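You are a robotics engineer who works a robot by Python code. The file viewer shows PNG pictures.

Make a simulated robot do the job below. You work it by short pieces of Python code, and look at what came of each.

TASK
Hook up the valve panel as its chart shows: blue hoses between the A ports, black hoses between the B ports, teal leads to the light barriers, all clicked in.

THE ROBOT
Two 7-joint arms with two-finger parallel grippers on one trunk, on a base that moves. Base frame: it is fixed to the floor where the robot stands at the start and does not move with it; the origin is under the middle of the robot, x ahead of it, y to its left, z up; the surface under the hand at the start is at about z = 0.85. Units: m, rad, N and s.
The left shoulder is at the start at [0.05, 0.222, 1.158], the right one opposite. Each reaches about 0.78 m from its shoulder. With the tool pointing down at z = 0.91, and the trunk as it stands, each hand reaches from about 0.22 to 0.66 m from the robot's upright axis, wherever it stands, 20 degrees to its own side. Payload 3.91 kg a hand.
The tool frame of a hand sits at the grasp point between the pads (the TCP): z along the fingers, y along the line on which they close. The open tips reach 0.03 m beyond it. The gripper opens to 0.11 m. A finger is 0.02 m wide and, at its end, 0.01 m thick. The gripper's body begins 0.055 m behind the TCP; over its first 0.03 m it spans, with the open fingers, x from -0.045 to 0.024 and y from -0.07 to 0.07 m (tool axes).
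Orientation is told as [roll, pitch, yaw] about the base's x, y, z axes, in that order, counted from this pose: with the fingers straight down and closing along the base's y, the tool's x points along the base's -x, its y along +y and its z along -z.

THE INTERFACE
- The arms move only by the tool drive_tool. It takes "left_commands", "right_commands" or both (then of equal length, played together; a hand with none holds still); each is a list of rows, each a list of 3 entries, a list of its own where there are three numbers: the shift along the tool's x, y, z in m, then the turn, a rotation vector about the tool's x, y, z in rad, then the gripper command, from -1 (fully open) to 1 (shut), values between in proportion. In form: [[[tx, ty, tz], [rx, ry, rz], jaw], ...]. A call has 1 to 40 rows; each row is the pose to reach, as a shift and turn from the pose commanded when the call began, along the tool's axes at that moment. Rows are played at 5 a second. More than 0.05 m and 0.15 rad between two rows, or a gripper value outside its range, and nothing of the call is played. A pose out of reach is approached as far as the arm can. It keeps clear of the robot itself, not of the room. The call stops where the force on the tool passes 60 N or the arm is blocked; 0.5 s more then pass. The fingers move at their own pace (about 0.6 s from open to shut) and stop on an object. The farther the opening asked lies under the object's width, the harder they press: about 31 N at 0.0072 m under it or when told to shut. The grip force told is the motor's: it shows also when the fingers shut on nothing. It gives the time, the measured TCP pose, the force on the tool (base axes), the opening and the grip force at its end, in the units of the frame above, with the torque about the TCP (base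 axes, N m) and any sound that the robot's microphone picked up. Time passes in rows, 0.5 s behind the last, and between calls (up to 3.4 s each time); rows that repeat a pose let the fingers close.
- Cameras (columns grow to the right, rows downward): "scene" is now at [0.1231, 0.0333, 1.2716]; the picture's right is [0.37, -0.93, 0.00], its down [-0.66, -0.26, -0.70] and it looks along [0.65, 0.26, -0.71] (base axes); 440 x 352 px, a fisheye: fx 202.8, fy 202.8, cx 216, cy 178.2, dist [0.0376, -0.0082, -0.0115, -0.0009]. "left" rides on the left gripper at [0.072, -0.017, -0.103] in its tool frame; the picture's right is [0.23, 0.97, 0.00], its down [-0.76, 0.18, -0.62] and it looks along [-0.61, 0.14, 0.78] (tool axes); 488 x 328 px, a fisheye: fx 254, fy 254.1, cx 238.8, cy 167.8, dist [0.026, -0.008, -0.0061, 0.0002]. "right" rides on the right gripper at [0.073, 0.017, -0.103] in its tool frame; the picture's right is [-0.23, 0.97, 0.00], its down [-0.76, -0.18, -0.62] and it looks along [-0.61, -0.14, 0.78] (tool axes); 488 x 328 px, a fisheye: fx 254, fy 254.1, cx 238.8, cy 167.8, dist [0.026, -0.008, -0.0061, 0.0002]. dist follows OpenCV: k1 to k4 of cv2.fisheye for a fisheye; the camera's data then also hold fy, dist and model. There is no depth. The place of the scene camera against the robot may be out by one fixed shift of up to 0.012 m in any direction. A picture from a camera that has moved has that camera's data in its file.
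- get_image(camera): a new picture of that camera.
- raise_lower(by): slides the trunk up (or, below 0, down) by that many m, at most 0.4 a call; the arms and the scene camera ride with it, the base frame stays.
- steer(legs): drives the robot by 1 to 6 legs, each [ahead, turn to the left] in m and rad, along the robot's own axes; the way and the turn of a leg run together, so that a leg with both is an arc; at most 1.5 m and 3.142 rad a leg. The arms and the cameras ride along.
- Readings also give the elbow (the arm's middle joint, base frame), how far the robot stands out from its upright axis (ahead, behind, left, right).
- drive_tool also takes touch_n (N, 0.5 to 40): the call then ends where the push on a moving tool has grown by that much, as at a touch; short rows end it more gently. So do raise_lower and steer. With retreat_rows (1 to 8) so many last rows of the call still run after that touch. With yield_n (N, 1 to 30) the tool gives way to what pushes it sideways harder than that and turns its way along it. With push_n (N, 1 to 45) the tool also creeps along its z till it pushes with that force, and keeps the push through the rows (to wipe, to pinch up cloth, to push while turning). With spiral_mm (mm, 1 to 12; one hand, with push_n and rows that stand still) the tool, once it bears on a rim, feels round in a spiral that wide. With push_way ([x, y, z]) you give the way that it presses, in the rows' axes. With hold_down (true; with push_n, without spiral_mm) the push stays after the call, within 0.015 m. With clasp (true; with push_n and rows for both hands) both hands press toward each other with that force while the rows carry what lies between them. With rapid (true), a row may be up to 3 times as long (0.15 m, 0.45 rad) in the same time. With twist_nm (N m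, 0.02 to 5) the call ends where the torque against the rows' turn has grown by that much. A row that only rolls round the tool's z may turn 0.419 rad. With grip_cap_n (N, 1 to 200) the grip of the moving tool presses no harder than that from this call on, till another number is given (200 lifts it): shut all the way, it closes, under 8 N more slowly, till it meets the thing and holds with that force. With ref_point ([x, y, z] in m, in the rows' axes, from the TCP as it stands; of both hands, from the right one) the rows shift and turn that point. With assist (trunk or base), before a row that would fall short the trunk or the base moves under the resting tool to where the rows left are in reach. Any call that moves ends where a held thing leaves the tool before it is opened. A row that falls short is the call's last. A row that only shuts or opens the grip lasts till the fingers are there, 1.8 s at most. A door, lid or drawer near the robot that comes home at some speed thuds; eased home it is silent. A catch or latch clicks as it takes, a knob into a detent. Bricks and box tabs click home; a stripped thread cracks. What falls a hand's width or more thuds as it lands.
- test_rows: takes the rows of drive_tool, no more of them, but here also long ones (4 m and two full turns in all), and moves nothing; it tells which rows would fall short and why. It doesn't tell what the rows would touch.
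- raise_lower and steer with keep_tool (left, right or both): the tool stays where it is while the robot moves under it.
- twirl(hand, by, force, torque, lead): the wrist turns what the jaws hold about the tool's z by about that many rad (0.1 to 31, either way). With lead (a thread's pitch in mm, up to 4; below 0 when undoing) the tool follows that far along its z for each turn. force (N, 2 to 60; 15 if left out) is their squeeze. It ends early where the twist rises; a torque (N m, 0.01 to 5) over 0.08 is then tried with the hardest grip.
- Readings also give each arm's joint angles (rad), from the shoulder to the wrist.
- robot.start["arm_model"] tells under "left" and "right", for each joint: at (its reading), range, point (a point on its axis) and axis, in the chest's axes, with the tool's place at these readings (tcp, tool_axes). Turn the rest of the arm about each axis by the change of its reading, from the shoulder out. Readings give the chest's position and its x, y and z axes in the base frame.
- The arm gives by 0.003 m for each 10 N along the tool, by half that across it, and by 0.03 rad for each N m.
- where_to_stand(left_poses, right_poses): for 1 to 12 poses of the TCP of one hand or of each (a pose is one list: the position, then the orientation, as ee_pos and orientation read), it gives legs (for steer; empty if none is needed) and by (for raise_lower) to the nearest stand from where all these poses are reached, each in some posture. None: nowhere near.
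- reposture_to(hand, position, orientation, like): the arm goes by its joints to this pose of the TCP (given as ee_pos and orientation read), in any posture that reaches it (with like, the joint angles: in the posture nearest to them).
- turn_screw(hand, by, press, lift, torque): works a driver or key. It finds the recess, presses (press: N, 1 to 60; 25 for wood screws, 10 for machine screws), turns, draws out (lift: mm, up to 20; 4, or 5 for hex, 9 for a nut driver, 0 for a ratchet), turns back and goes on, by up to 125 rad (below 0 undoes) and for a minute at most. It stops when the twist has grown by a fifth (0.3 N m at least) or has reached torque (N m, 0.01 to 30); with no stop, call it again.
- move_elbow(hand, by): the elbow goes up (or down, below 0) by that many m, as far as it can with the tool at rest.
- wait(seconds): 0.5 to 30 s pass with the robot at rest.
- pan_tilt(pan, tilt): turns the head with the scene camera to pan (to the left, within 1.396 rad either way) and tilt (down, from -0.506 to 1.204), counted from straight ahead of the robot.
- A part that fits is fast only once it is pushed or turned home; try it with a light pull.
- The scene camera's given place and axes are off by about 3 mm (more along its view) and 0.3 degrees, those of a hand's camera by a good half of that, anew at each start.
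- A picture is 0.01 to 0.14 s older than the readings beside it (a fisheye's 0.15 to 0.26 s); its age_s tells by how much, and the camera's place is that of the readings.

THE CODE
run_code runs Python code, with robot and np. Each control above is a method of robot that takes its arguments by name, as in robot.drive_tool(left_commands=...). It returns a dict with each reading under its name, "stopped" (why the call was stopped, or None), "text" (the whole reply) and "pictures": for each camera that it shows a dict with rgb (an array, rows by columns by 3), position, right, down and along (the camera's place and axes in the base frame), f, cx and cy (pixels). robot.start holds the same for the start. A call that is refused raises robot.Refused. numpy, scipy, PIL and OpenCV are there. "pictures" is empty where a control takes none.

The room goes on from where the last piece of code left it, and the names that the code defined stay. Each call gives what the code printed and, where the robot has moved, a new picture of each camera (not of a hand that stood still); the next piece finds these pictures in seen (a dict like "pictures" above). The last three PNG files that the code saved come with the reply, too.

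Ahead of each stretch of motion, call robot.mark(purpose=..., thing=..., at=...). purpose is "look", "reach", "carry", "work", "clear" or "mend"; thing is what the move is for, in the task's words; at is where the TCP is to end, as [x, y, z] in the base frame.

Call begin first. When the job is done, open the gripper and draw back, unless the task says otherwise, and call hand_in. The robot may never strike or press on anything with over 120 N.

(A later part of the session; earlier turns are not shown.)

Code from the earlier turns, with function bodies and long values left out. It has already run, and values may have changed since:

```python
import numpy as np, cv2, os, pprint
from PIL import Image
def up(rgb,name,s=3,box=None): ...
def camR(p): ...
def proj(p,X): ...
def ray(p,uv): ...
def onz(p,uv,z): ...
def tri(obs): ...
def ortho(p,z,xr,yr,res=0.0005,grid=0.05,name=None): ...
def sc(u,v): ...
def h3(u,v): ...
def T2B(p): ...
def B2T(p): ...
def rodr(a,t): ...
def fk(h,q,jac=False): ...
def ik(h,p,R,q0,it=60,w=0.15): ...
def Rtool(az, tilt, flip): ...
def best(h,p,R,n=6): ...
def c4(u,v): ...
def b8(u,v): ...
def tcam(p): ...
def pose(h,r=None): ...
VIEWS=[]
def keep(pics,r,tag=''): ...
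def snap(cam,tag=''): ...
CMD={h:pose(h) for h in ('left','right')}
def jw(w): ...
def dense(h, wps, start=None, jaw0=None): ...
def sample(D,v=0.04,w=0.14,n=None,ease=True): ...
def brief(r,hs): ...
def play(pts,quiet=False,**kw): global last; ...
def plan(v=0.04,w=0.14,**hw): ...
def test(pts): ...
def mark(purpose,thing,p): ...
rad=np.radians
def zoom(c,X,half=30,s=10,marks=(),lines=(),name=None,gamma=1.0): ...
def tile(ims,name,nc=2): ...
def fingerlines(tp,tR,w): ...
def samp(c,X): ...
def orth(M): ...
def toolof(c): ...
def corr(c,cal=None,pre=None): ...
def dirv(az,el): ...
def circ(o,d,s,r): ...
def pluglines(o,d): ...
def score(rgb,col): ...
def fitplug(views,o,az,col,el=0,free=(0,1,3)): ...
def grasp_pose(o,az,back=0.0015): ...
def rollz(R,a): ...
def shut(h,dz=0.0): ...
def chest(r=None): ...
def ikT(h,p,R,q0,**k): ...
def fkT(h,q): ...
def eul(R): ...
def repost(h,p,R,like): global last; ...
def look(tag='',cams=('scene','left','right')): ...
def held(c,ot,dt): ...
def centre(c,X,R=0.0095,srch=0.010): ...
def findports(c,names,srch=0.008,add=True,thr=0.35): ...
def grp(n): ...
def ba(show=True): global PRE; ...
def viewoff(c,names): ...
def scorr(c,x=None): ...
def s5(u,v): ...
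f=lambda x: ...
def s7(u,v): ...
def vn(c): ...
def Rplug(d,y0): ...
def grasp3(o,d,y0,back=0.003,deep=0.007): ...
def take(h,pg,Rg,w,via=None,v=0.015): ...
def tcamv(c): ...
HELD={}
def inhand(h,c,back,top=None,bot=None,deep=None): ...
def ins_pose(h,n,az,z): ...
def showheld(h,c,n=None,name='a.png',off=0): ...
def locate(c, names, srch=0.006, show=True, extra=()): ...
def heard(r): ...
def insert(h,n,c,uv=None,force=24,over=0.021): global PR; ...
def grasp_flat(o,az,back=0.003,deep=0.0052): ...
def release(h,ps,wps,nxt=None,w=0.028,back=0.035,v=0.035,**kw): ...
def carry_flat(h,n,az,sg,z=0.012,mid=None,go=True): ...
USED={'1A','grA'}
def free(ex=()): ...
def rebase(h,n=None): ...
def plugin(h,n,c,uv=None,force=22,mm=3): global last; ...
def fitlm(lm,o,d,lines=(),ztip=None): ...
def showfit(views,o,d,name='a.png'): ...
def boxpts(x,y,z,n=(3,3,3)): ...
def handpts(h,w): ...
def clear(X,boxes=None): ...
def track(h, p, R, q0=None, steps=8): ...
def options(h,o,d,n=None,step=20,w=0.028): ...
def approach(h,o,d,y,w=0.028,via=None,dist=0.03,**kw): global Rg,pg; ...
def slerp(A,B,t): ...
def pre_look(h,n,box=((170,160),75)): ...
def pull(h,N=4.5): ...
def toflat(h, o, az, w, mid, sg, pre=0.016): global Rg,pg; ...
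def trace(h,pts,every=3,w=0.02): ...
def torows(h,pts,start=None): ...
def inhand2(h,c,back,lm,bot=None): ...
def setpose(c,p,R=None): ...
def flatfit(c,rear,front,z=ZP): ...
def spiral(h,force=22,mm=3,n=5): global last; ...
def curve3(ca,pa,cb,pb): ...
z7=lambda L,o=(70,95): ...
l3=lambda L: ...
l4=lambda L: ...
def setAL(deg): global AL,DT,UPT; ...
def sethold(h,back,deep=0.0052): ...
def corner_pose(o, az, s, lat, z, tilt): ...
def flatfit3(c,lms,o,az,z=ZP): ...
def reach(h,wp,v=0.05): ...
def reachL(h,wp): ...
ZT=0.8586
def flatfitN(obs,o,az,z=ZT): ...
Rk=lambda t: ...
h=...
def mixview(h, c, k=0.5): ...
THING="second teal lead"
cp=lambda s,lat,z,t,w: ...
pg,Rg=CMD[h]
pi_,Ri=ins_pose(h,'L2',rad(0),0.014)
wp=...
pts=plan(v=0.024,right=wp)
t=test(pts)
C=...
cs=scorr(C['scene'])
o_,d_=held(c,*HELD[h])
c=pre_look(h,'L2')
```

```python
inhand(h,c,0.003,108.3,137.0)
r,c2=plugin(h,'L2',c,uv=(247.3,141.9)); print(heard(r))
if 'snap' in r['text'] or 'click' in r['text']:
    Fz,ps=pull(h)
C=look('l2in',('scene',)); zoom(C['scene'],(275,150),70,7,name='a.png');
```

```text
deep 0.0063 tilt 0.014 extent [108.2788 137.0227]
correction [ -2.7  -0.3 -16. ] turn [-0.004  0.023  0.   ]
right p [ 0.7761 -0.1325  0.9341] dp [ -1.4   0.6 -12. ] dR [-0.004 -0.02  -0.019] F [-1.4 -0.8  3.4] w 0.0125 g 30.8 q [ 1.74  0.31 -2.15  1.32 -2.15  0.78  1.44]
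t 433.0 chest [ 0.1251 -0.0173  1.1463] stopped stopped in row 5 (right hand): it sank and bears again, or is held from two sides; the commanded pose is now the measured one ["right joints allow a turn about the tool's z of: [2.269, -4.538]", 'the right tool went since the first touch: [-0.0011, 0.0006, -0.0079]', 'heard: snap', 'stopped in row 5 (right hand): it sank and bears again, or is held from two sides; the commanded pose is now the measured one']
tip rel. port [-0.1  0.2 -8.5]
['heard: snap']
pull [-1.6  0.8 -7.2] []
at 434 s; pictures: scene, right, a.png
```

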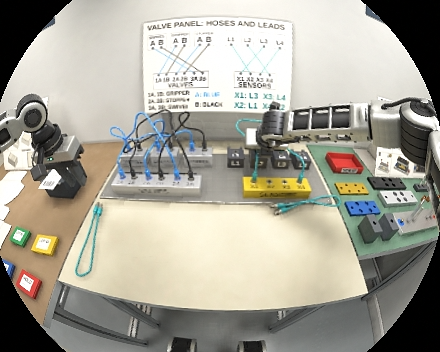

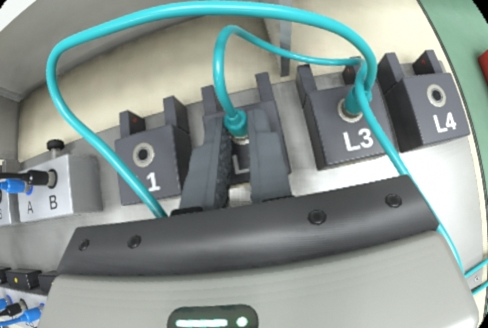

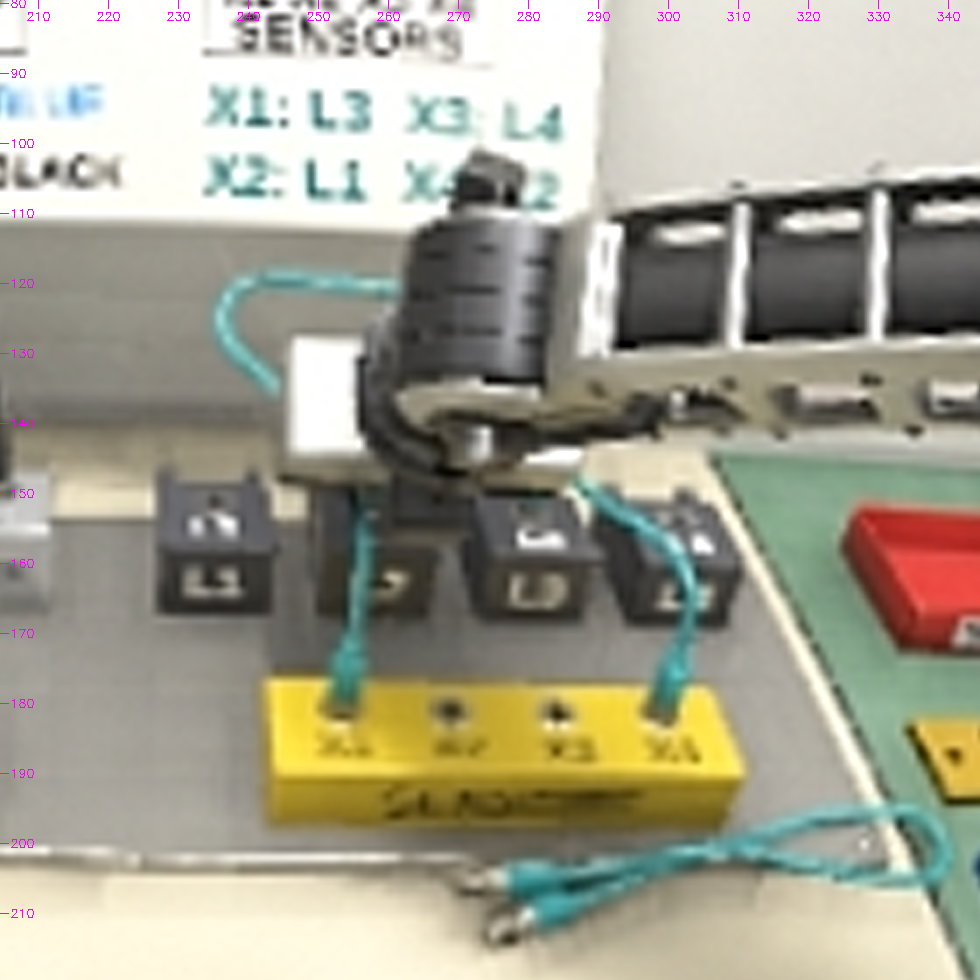

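```python
USED.add('L2'); ps_R=ps
vh=corr([v for v in VIEWS if v['tag']=='held' and v['cam']=='right'][-1]); vh=locate(vh,['X2','X3'])
zoom(vh,(310,100),50,10,name='a.png')
ortho(vh,ZT,(0.56,0.65),(-0.28,-0.13),res=0.00015,grid=0.01,name='b.png');
```

```text
no ports seen
at 434 s; pictures: a.png, b.png
```

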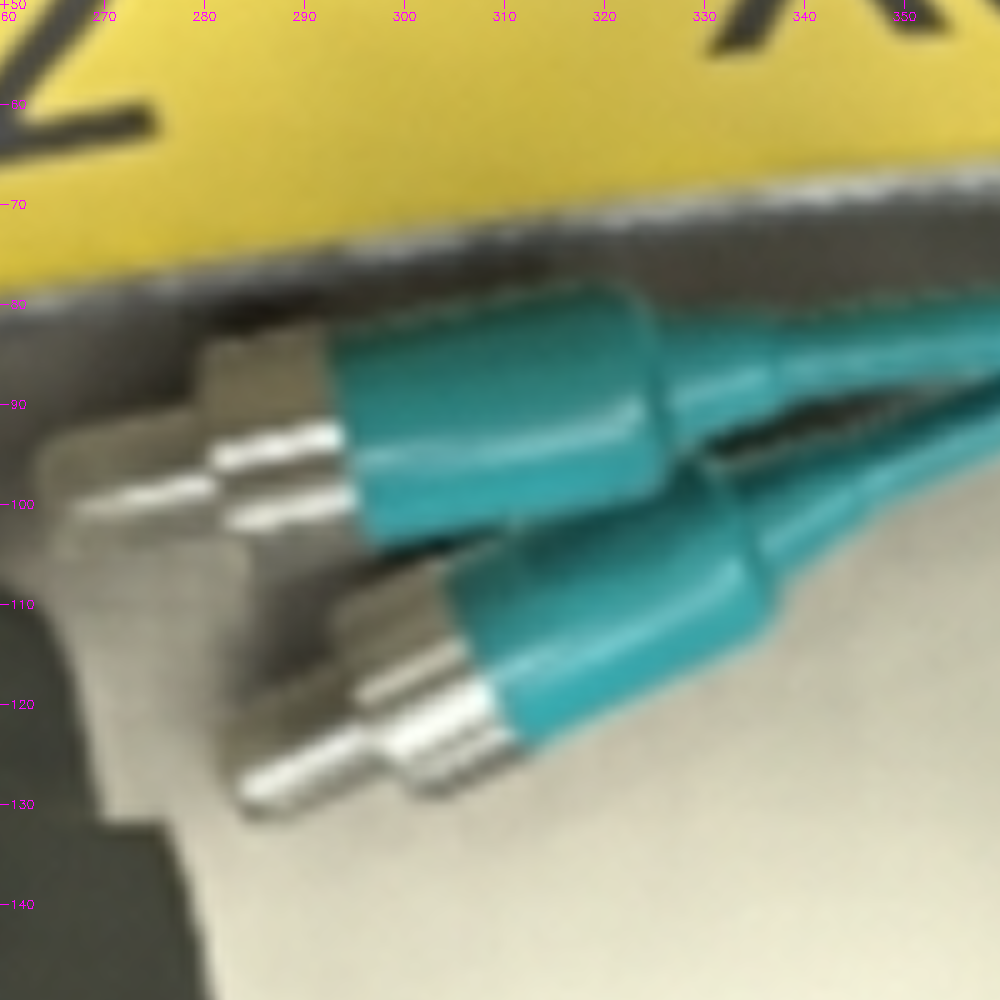

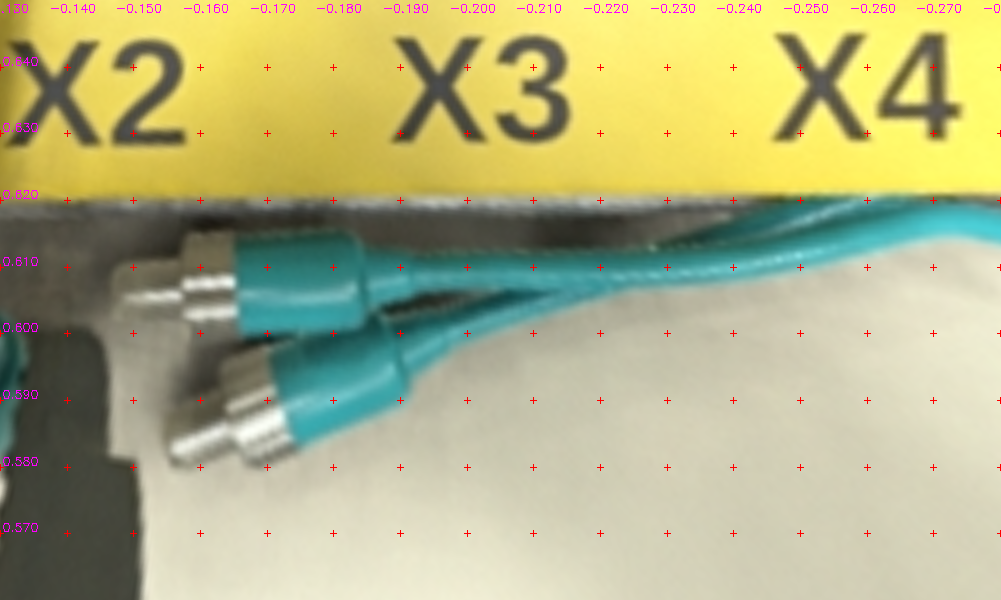

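```python
o1,az1=flatfitN([(vh,-0.0095,(324.5,88),0.7),(vh,0.0095,(294,93.3),0.7),(vh,0.027,(264.5,99.5),0.8)],np.array([0.6075,-0.175]),rad(92))
o2,az2=flatfitN([(vh,-0.0095,(333,104),0.7),(vh,0.0095,(307,115),0.7),(vh,0.027,(283.5,127),0.8)],np.array([0.5935,-0.181]),rad(112))
p1,R1=corner_pose(o2,az2,0.021,0.0005,0.872,8); Rr=CMD[h][1]; print(p1, clear(handpts(h,0.011)@R1.T+p1-[0,0,0.018]))
wr=[(np.array([0.68,-0.14,1.03]),Rr,jw(0.024)),(np.array([0.585,-0.155,1.02]),slerp(Rr,R1,0.45),jw(0.024)),(p1+[-0.004,0,0.05],slerp(Rr,R1,0.95),jw(0.011)),(p1,R1,jw(0.011))]
print(reachL(h,[(ps-0.035*Rr[:,2],Rr,0.5)]+wr))
THING="second teal lead"; r=release(h,ps,None,w=0.024); THING="third teal lead"
pts=plan(v=0.03,right=wr); n=len(pts[h]); pts[h]=[(p,R,jw(0.024 if i<n//2 else 0.011)) for i,(p,R,j) in enumerate(pts[h])]
mark("reach",THING,p1); r=play(pts)
C=look('t4pre',('right','scene')); c=locate(C['right'],free()); cs=scorr(C['scene'])
zoom(c,o2+[0.005,0.012,0],50,9,lines=pluglines(o1,dirv(az1,0))+pluglines(o2,dirv(az2,0))+fingerlines(c['tp'],c['tR'],0.011),name='a.png');
```

```text
[ 0.6079 -0.1745  1.6266] 93.2 [ 0.2 -0.1 -0.7  0.4  0.6 -0.3]
[ 0.5936 -0.1804  1.9353] 110.9 [ 1.2 -1.  -0.3  1.1 -1.   0.1]
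[ 0.5836 -0.1556  0.9031] 0.0020000000000000018
every row is in reach
released, F [ 0.5  0.4 -0.3] []
right p [ 0.5849 -0.1555  0.9023] dp [ 1.3  0.1 -0.8] dR [-0.004  0.004  0.   ] F [-0.2 -0.3 -0.1] w 0.0105 g 0.1 q [ 1.74  0.59 -2.    1.64 -1.32  1.16  2.14]
t 439.4 chest [ 0.1263 -0.016   1.1493] stopped None ["right joints allow a turn about the tool's z of: [0.873, -5.061]"]
located by ['X2', 'X3'] shift [ 1.9 -0.5  2.2  0.1 -0.7 -0. ] res [-0.   0.1 -0.1 -0.1]
at 439 s; pictures: scene, right, a.png
```

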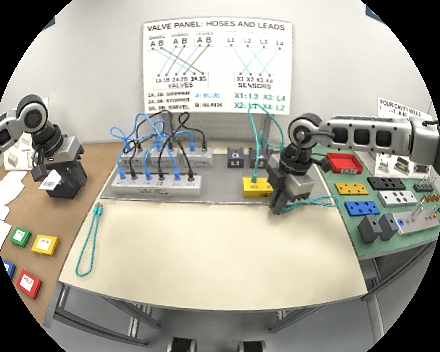

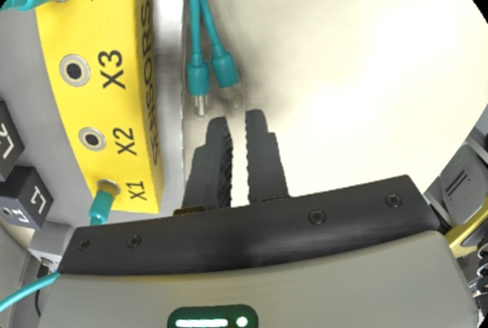

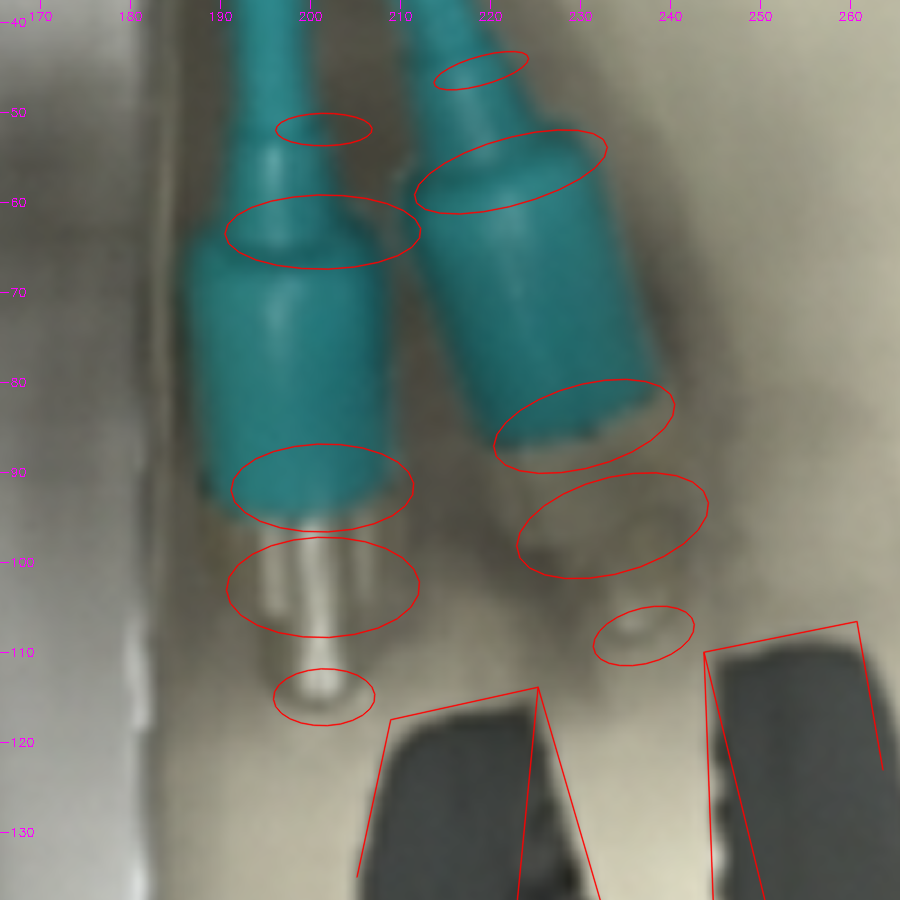

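```python
o2,az2=flatfitN([(c,-0.0095,(221,56.3),0.7),(c,0.0095,(229,83),0.7),(c,0.027,(237,108),0.8)],o2,az2)
o1,az1=flatfitN([(c,-0.0095,(197.8,63.5),0.7),(c,0.0095,(199,91.3),0.7),(c,0.027,(200,114.5),0.8)],o1,az1)
d2=dirv(az2,0); n2=dirv(az2+np.pi/2,0)
for s in (0.0175,0.027): X=o1+s*dirv(az1,0)-o2; print(s,'P1 along',round(X@d2,4),'lat',round(X@n2,4))
CMD[h]=(c['tp'],CMD[h][1])
cp=lambda s,lat,z,t,w,da=0:(*corner_pose(o2+s*d2+lat*n2,az2+rad(da),0,0,z,t),jw(w))
rows=[cp(0.0205,0.0003,z,8,0.011) for z in (0.864,0.857,0.8538)]+[cp(s,l,0.8535,8,0.011,da) for s,l,da in ((0.020,0.004,0),(0.0185,0.012,3),(0.017,0.021,6),(0.0155,0.029,8))]+[cp(0.0165,0.0275,0.860,10,0.018,9),cp(0.012,0.025,0.870,16,0.022,10)]
r=play({h:rows})
C=look('t4sw',('right','scene')); c=locate(C['right'],free())
zoom(c,o2+0.015*n2,55,8,lines=pluglines(o1,dirv(az1,0))+pluglines(o2,dirv(az2,0)),name='a.png');
```

```text
[ 0.5943 -0.1808  1.9519] 111.8 [-0.4 -0.7  0.7  1.4 -0.4 -0.8]
[ 0.6097 -0.1744  1.6565] 94.9 [ 0.  -0.6 -0.1  0.3  0.1  0.5]
0.0175 P1 along 0.0169 lat -0.0217
0.027 P1 along 0.026 lat -0.0245
right p [ 0.5635 -0.1774  0.8967] dp [-2.4  0.4 -4.9] dR [ 0.004  0.002 -0.004] F [-0.3  0.3 -0.1] w 0.0223 g 0.2 q [ 1.68  0.72 -1.95  1.66 -1.22  1.17  1.82]
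t 441.8 chest [ 0.1262 -0.0158  1.1493] stopped None ["right joints allow a turn about the tool's z of: [1.222, -4.887]"]
located by ['X2', 'X3'] shift [ 1.2 -0.3 -0.1 -0.7  0.1  0.3] res [ 0.1 -0.2 -0.2  0.1]
at 442 s; pictures: scene, right, a.png
```

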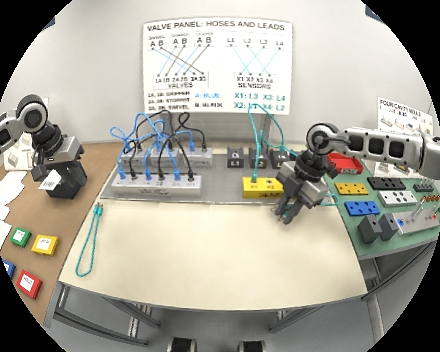

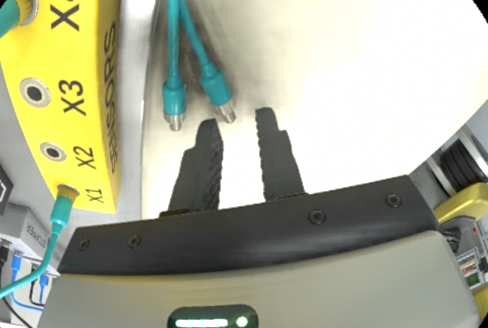

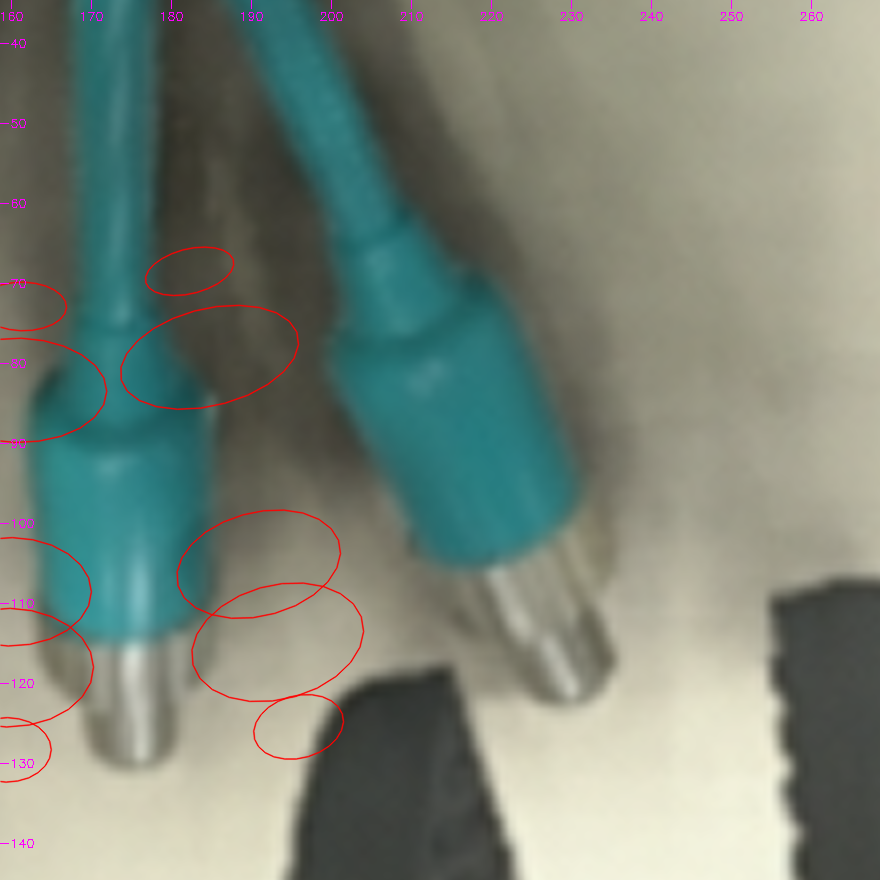

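```python
c=mixview(h,c,0.4)
o2,az2=flatfitN([(c,-0.0095,(210.5,75),0.7),(c,0.0095,(221,98.8),0.7),(c,0.027,(229.5,119),0.8)],o2,az2)
o1,az1=flatfitN([(c,-0.0095,(173.6,85),0.7),(c,0.0095,(174.7,108.8),0.7),(c,0.027,(175.3,127.5),0.8)],o1,az1)
d2=dirv(az2,0); n2=dirv(az2+np.pi/2,0)
for s in (-0.0095,0,0.0095,0.0175): X=o1+s*dirv(az1,0)-o2; print(s,'P1 along',round(X@d2,4),'lat',round(X@n2,4))
CMD[h]=(c['tp'],CMD[h][1]); setAL(25); pg,Rg=grasp_flat(o2,az2,back=0.007,deep=0.0056)
cp=lambda s,lat,z,t,w:(*corner_pose(o2,az2,s,lat,z,t),jw(w))
rows=[cp(0.011,0.001,0.866,19,0.017),cp(0.009,0.0003,0.859,22,0.017),cp(0.007,0.0003,0.8545,24,0.017),cp(0.002,0.0003,0.8535,25,0.017),cp(-0.004,0.0003,0.8532,25,0.017),(pg,Rg,jw(0.017)),(pg,Rg,jw(0.017))]+[(pg,Rg,1.0)]*3
r=play({h:rows})
sethold(h,0.007,0.0056); C=look('held',(h,)); showheld(h,C[h])
```

```text
[ 0.5793 -0.1871  2.1707] 124.4 [-0.3 -1.   0.1  0.8  0.2  0.5]
[ 0.6015 -0.1742  1.7498] 100.3 [ 0.2 -1.3 -0.3  0.4  0.1  1.6]
-0.0095 P1 along -0.0106 lat -0.0217
0 P1 along -0.0019 lat -0.0256
0.0095 P1 along 0.0068 lat -0.0295
0.0175 P1 along 0.0141 lat -0.0328
right p [ 0.5843 -0.1949  0.8827] dp [-1.   0.9 -1.7] dR [ 0.003  0.01  -0.002] F [ 0.9 -0.3  1.1] w 0.0125 g 31.1 q [ 1.57  0.71 -1.88  1.44 -1.06  1.25  1.53]
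t 444.1 chest [ 0.1263 -0.016   1.1493] stopped None ["right joints allow a turn about the tool's z of: [1.745, -4.538]"]
at 444 s; pictures: scene, right, a.png
```

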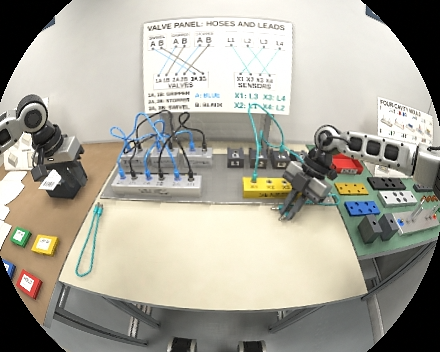

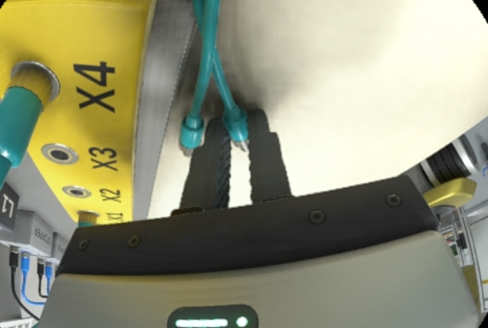

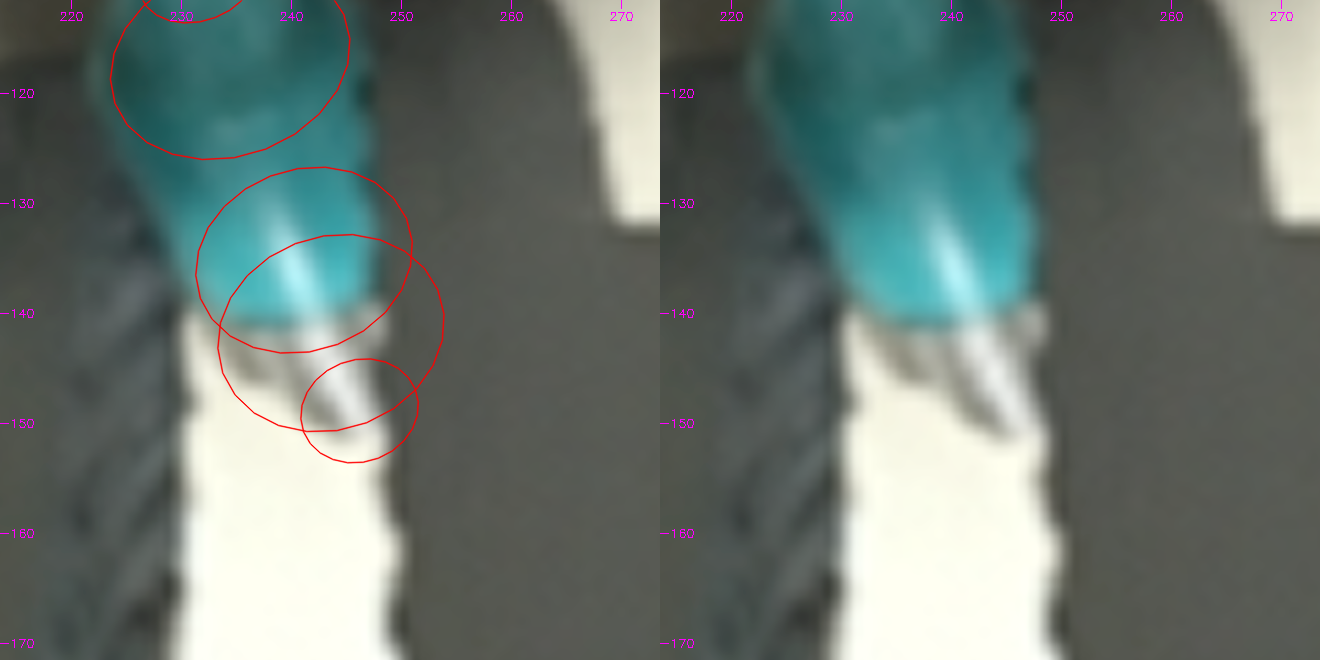

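```python
sethold(h,0.0055,0.0048)
pg,Rg=CMD[h]; pi_,Ri=ins_pose(h,'X3',rad(-20),0.014); print(pi_)
wp=[(pg+[-0.01,0.005,0.05],slerp(Rg,Ri,0.1),1),(np.array([0.565,-0.175,1.01]),slerp(Rg,Ri,0.55),1),(pi_-0.045*Ri[:,2]+[0,0,0.022],slerp(Rg,Ri,0.95),1),(pi_,Ri,1)]
print(reachL(h,wp+[(pi_-[0,0,0.025],Ri,1)]))
pts=plan(v=0.022,right=wp); t=test(pts); trace(h,pts[h],4)
if 'every row' in t['text']:
    mark("carry",THING+" to X3",pi_); r=play(pts); c=pre_look(h,'X3')
```

```text
[ 0.645  -0.1839  0.9413]
every row is in reach
17 rows: every row is in reach
1 [ 0.583 -0.195  0.898] [ 1.61  0.73 -1.89  1.49 -1.1   1.25  1.56] 0.000 elbow [ 0.4  -0.43  1.15]
5 [ 0.569 -0.184  0.978] [ 1.89  0.75 -1.92  1.85 -1.4   1.29  1.84] 0.000 elbow [ 0.39 -0.43  1.21]
9 [ 0.566 -0.174  1.009] [ 2.04  0.64 -2.    2.12 -1.85  1.39  2.1 ] 0.000 elbow [ 0.4  -0.4   1.25]
13 [ 0.603 -0.17   0.985] [ 1.96  0.43 -2.22  2.16 -2.44  1.54  2.29] 0.000 elbow [ 0.43 -0.35  1.24]
17 [ 0.645 -0.184  0.941] [ 1.83  0.4  -2.33  1.98 -2.67  1.49  2.31] 0.000 elbow [ 0.45 -0.34  1.21]
right p [ 0.6452 -0.1832  0.9404] dp [ 0.2  0.7 -0.9] dR [-0.001  0.001 -0.   ] F [ 0.2  0.  -0.3] w 0.0125 g 31.5 q [ 1.88  0.34 -2.4   1.98 -2.63  1.46  2.37]
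t 448.0 chest [ 0.1264 -0.0161  1.1496] stopped None ["right joints allow a turn about the tool's z of: [0.873, -5.411]"]
located by ['L1', 'L4'] shift [ 1.2  0.6  3.2 -1.1 -1.5  1.7] res [ 0.   0.1 -0.1 -0.2]
at 448 s; pictures: scene, right, a.png
```

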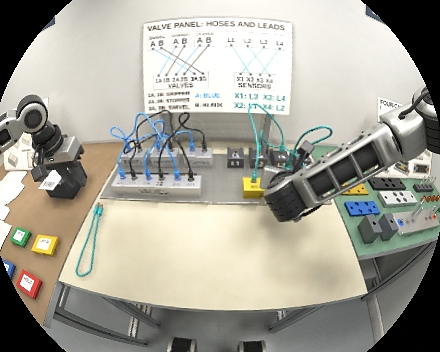

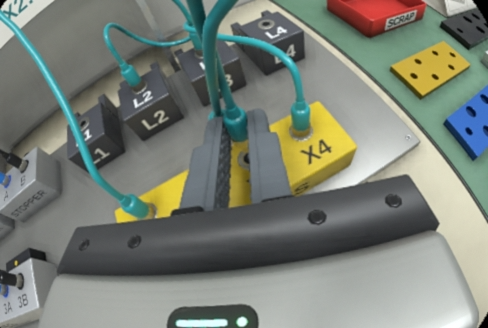

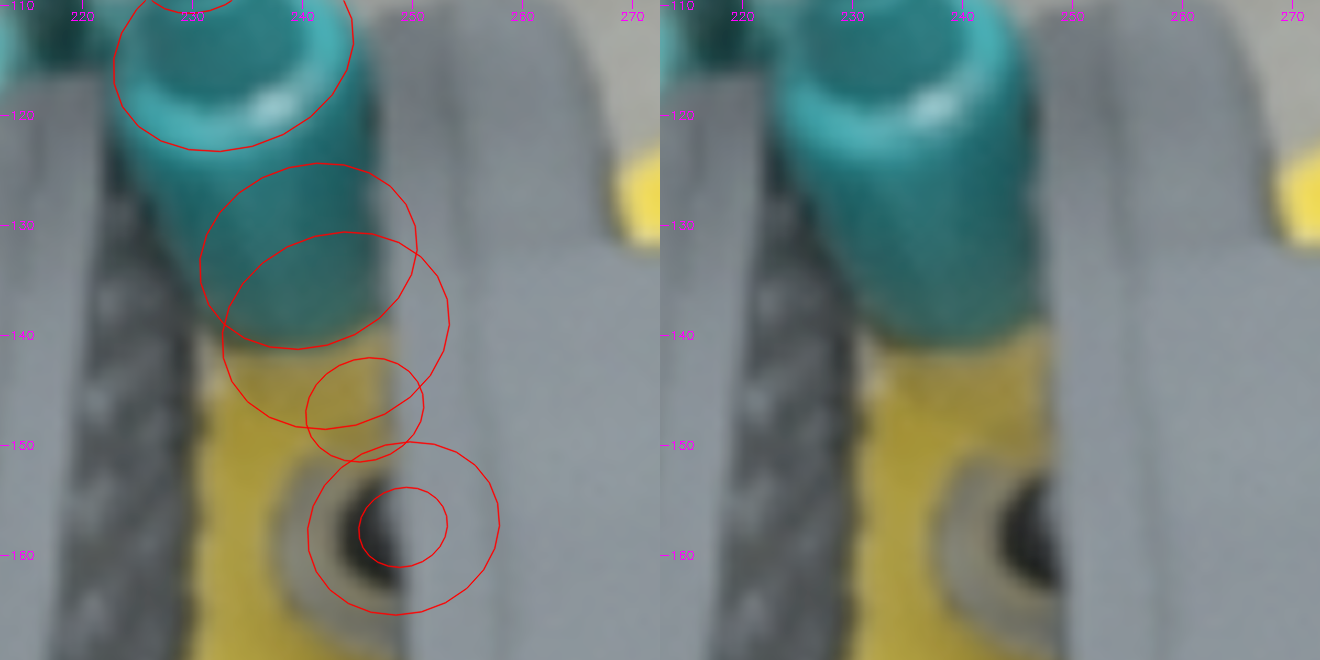

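```python
C=look('x3',('right','scene','left'))
tile([zoom(C['right'],(225,90),70,5,gamma=0.7),zoom(C['scene'],(300,160),50,7)],'a.png')
```

```text
at 448 s; pictures: a.png
```

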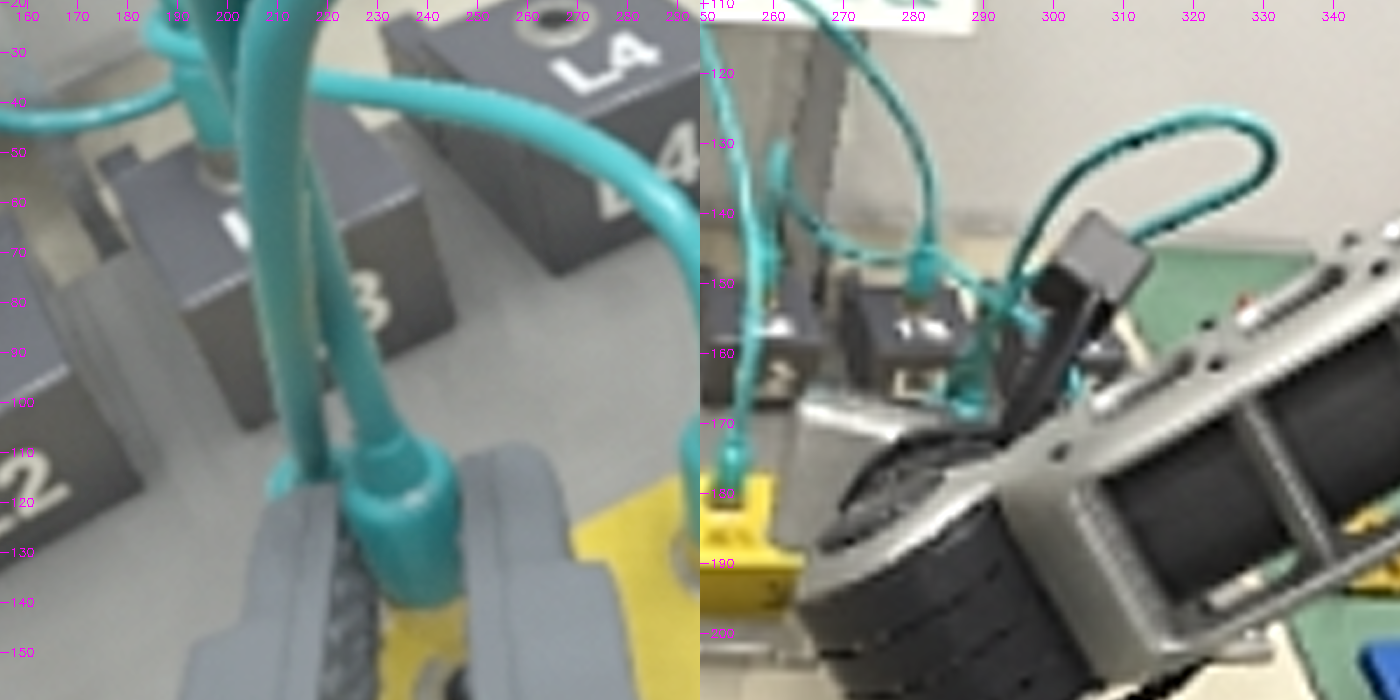

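```python
p,R=CMD[h]; Rf=rollz(Ri,rad(-85))
wp=[(p-0.045*R[:,2]+[0,0,0.02],rollz(Ri,rad(-10)),1),(np.array([0.555,-0.165,0.99]),rollz(Ri,rad(-50)),1),(np.array([0.55,-0.175,0.985]),Rf,1)]
pts=plan(v=0.022,right=wp); t=test(pts); trace(h,pts[h],4)
if 'every row' in t['text']:
    mark("mend",THING+", free plug off the finger",wp[-1][0]); r=play(pts)
    C=look('flop',('right','scene')); zoom(C['scene'],(250,185),70,7,name='a.png')
```

```text
14 rows: every row is in reach
1 [ 0.637 -0.181  0.951] [ 1.9   0.35 -2.39  2.02 -2.61  1.48  2.34] 0.000 elbow [ 0.45 -0.33  1.23]
5 [ 0.58  -0.167  0.986] [ 2.05  0.28 -2.38  2.25 -2.46  1.6   2.07] 0.000 elbow [ 0.44 -0.31  1.27]
9 [ 0.554 -0.165  0.99 ] [ 2.15  0.17 -2.44  2.33 -2.37  1.58  1.69] 0.000 elbow [ 0.43 -0.28  1.3 ]
13 [ 0.55  -0.174  0.986] [ 2.22  0.09 -2.53  2.35 -2.36  1.5   1.3 ] 0.000 elbow [ 0.42 -0.26  1.32]
14 [ 0.55  -0.175  0.985] [ 2.21  0.09 -2.53  2.36 -2.36  1.5   1.27] 0.000 elbow [ 0.42 -0.26  1.32]
right p [ 0.5494 -0.1731  0.9845] dp [-0.6  1.9 -0.5] dR [0.    0.001 0.001] F [ 0.3  0.3 -0.2] w 0.0125 g 31.4 q [ 2.17  0.16 -2.48  2.36 -2.38  1.56  1.2 ]
t 451.1 chest [ 0.1259 -0.0173  1.1455] stopped None ["right joints allow a turn about the tool's z of: [2.443, -4.189]"]
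at 452 s; pictures: scene, right, a.png
```

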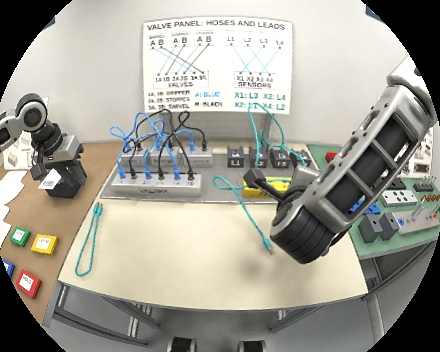

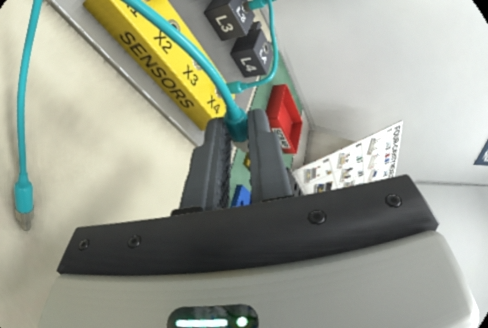

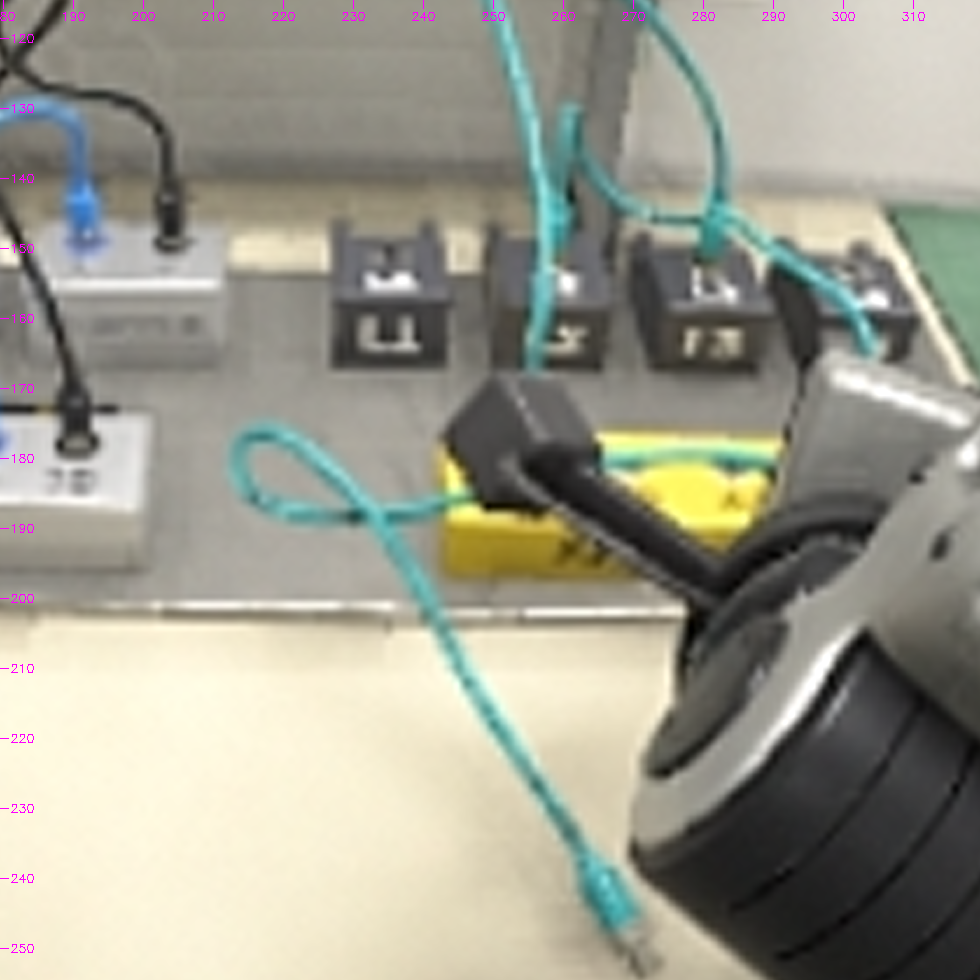

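```python
wp=[(np.array([0.575,-0.175,0.98]),rollz(Ri,rad(-40)),1),(pi_-0.035*Ri[:,2]+[0,0,0.012],rollz(Ri,rad(-4)),1),(pi_,Ri,1)]
pts=plan(v=0.02,right=wp); t=test(pts)
if 'every row' in t['text']:
    mark("carry",THING+" to X3",pi_); r=play(pts); c=pre_look(h,'X3')
```

```text
14 rows: every row is in reach
right p [ 0.643  -0.184   0.9387] dp [-2.1 -0.1 -2.6] dR [-0.002  0.004 -0.004] F [-0.8 -0.1  0.4] w 0.0125 g 31.1 q [ 1.74  0.45 -2.23  1.98 -2.72  1.53  2.22]
t 455.6 chest [ 0.1256 -0.0166  1.149 ] stopped None ["right joints allow a turn about the tool's z of: [0.873, -5.411]"]
located by ['L1', 'L4'] shift [ 1.6  0.8  2.1 -0.9 -1.4  1.7] res [ 0.   0.  -0.2 -0.2]
at 456 s; pictures: scene, right, a.png
```

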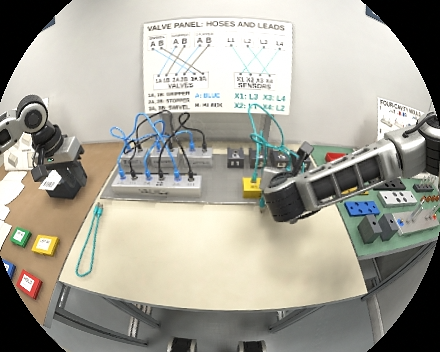

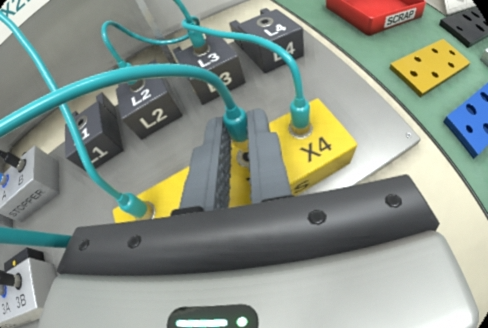

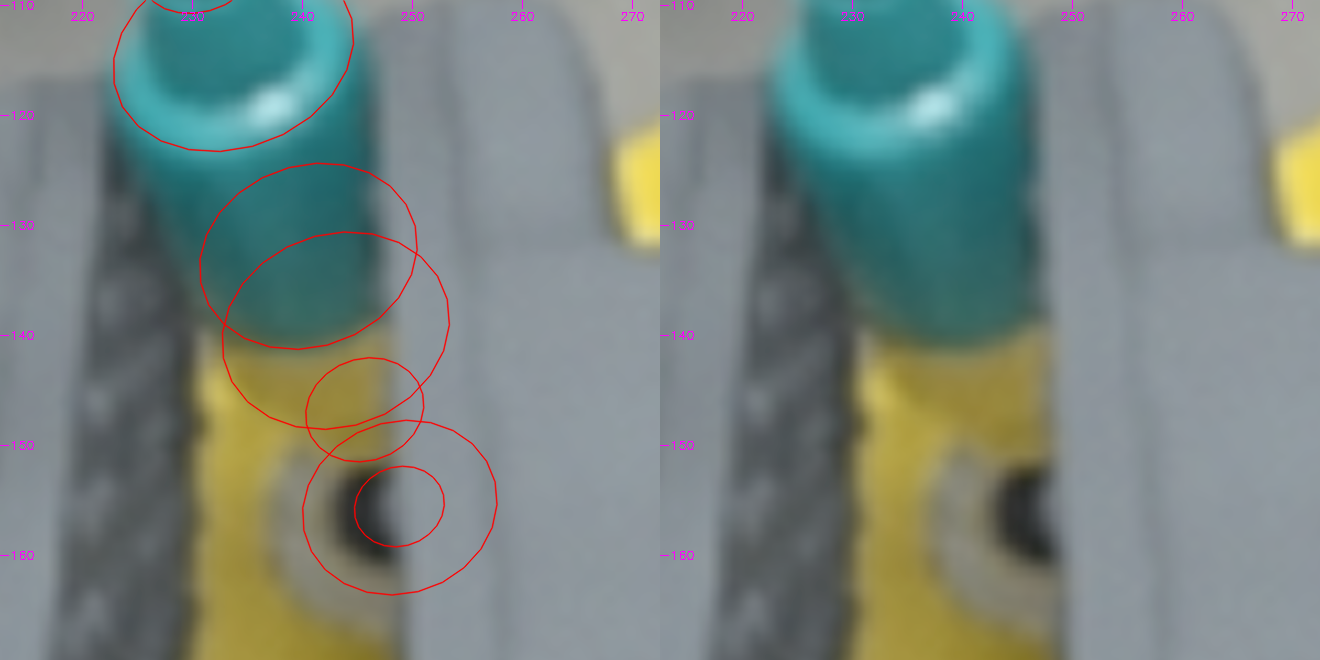

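```python
r,c2=plugin(h,'X3',c,uv=(248.1,156.1)); print(heard(r))
if 'snap' in r['text'] or 'click' in r['text']:
    Fz,ps=pull(h)
C=look('x3in',('scene',)); zoom(C['scene'],(275,165),70,7,name='a.png');
```

```text
correction [  0.1   0.3 -13.4] turn [ 0.001 -0.002  0.   ]
right p [ 0.6433 -0.1841  0.915 ] dp [ -1.6  -0.6 -14.3] dR [-0.007 -0.024 -0.002] F [-2.9 -1.   1.8] w 0.0125 g 31.6 q [ 1.68  0.42 -2.27  1.93 -2.79  1.55  2.28]
t 461.2 chest [ 0.1256 -0.0169  1.1486] stopped stopped in row 5 (right hand): it sank and bears again, or is held from two sides; the commanded pose is now the measured one ["right joints allow a turn about the tool's z of: [0.698, -5.585]", 'the right tool went since the first touch: [-0.0007, -0.0001, -0.0069]', 'heard: snap', 'stopped in row 5 (right hand): it sank and bears again, or is held from two sides; the commanded pose is now the measured one']
tip rel. port [  0.1  -0.1 -10.1]
['heard: snap']
pull [-1.7  0.9 -5.8] []
at 463 s; pictures: scene, right, a.png
```

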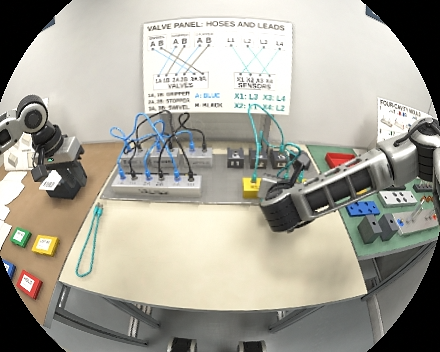

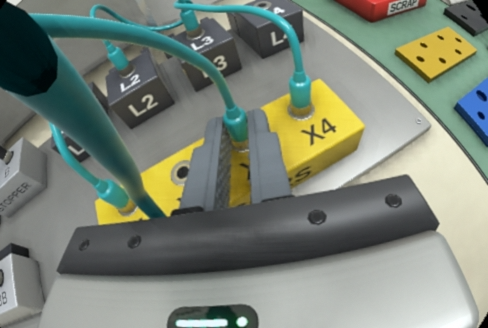

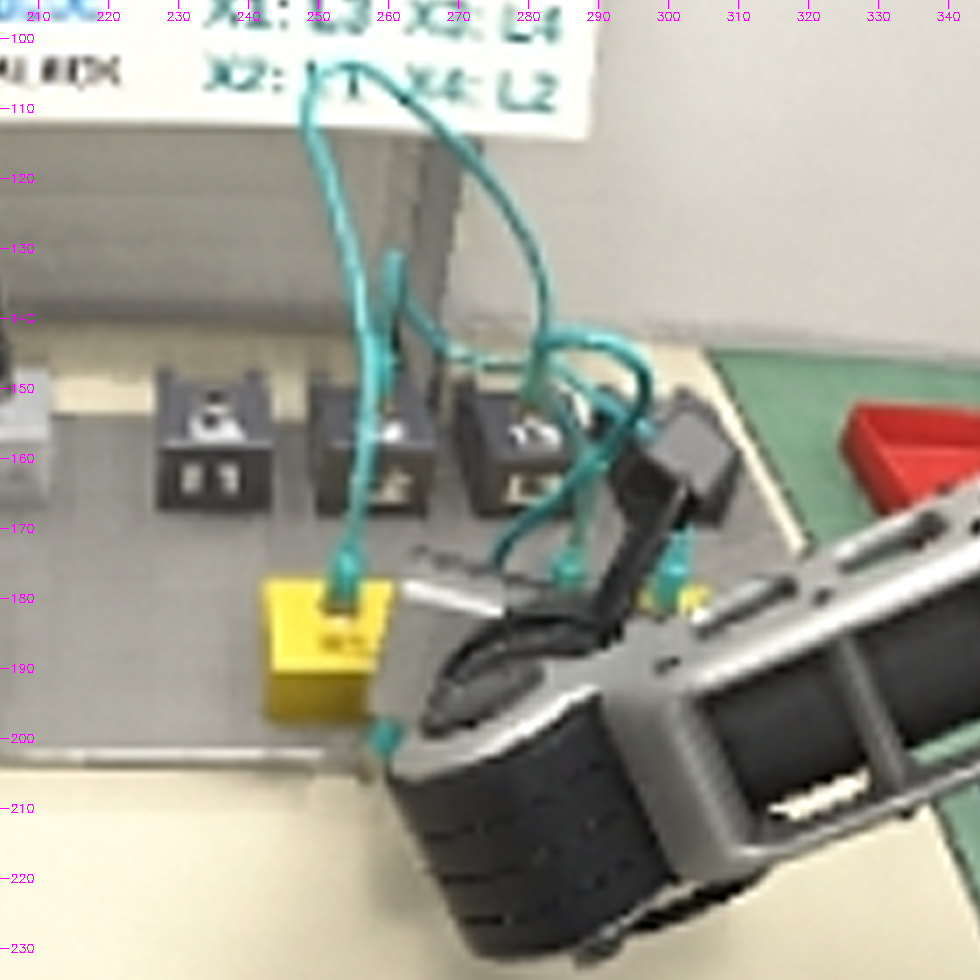

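```python
USED.add('X3')
R=CMD[h][1]
r=release(h,ps,[(ps-0.08*R[:,2]+[0,-0.005,0.005],R,jw(0.024)),(np.array([0.535,-0.16,1.0]),Rtool(rad(8),rad(36),1),jw(0.024))],(THING+", second plug",np.array([0.60,-0.12,0.87])),w=0.024)
C=look('free_t4',('right','scene'))
c=locate(C['right'],free()); cs=scorr(C['scene'])
Image.fromarray(cv2.resize(C['right']['rgb'],None,fx=2.5,fy=2.5,interpolation=cv2.INTER_CUBIC)).save('b.png')
zoom(C['scene'],(275,175),70,7,name='a.png');
```

```text
released, F [-0.  -0.2 -0.3] []
right p [ 0.5363 -0.1576  0.9978] dp [ 1.3  2.4 -2.2] dR [0.002 0.007 0.004] F [-0.4  0.5  0.3] w 0.0244 g 0.1 q [ 2.05  0.8  -2.07  2.35 -2.1   1.14  1.55]
t 466.3 chest [ 0.126  -0.0167  1.1507] stopped None ["right joints allow a turn about the tool's z of: [1.571, -4.887]"]
located by ['X2'] shift [ 3.4 -0.6  0.6 -0.3 -1.3 -0.5] res [ 0.  -0.2]
at 466 s; pictures: scene, right, b.png, a.png
```

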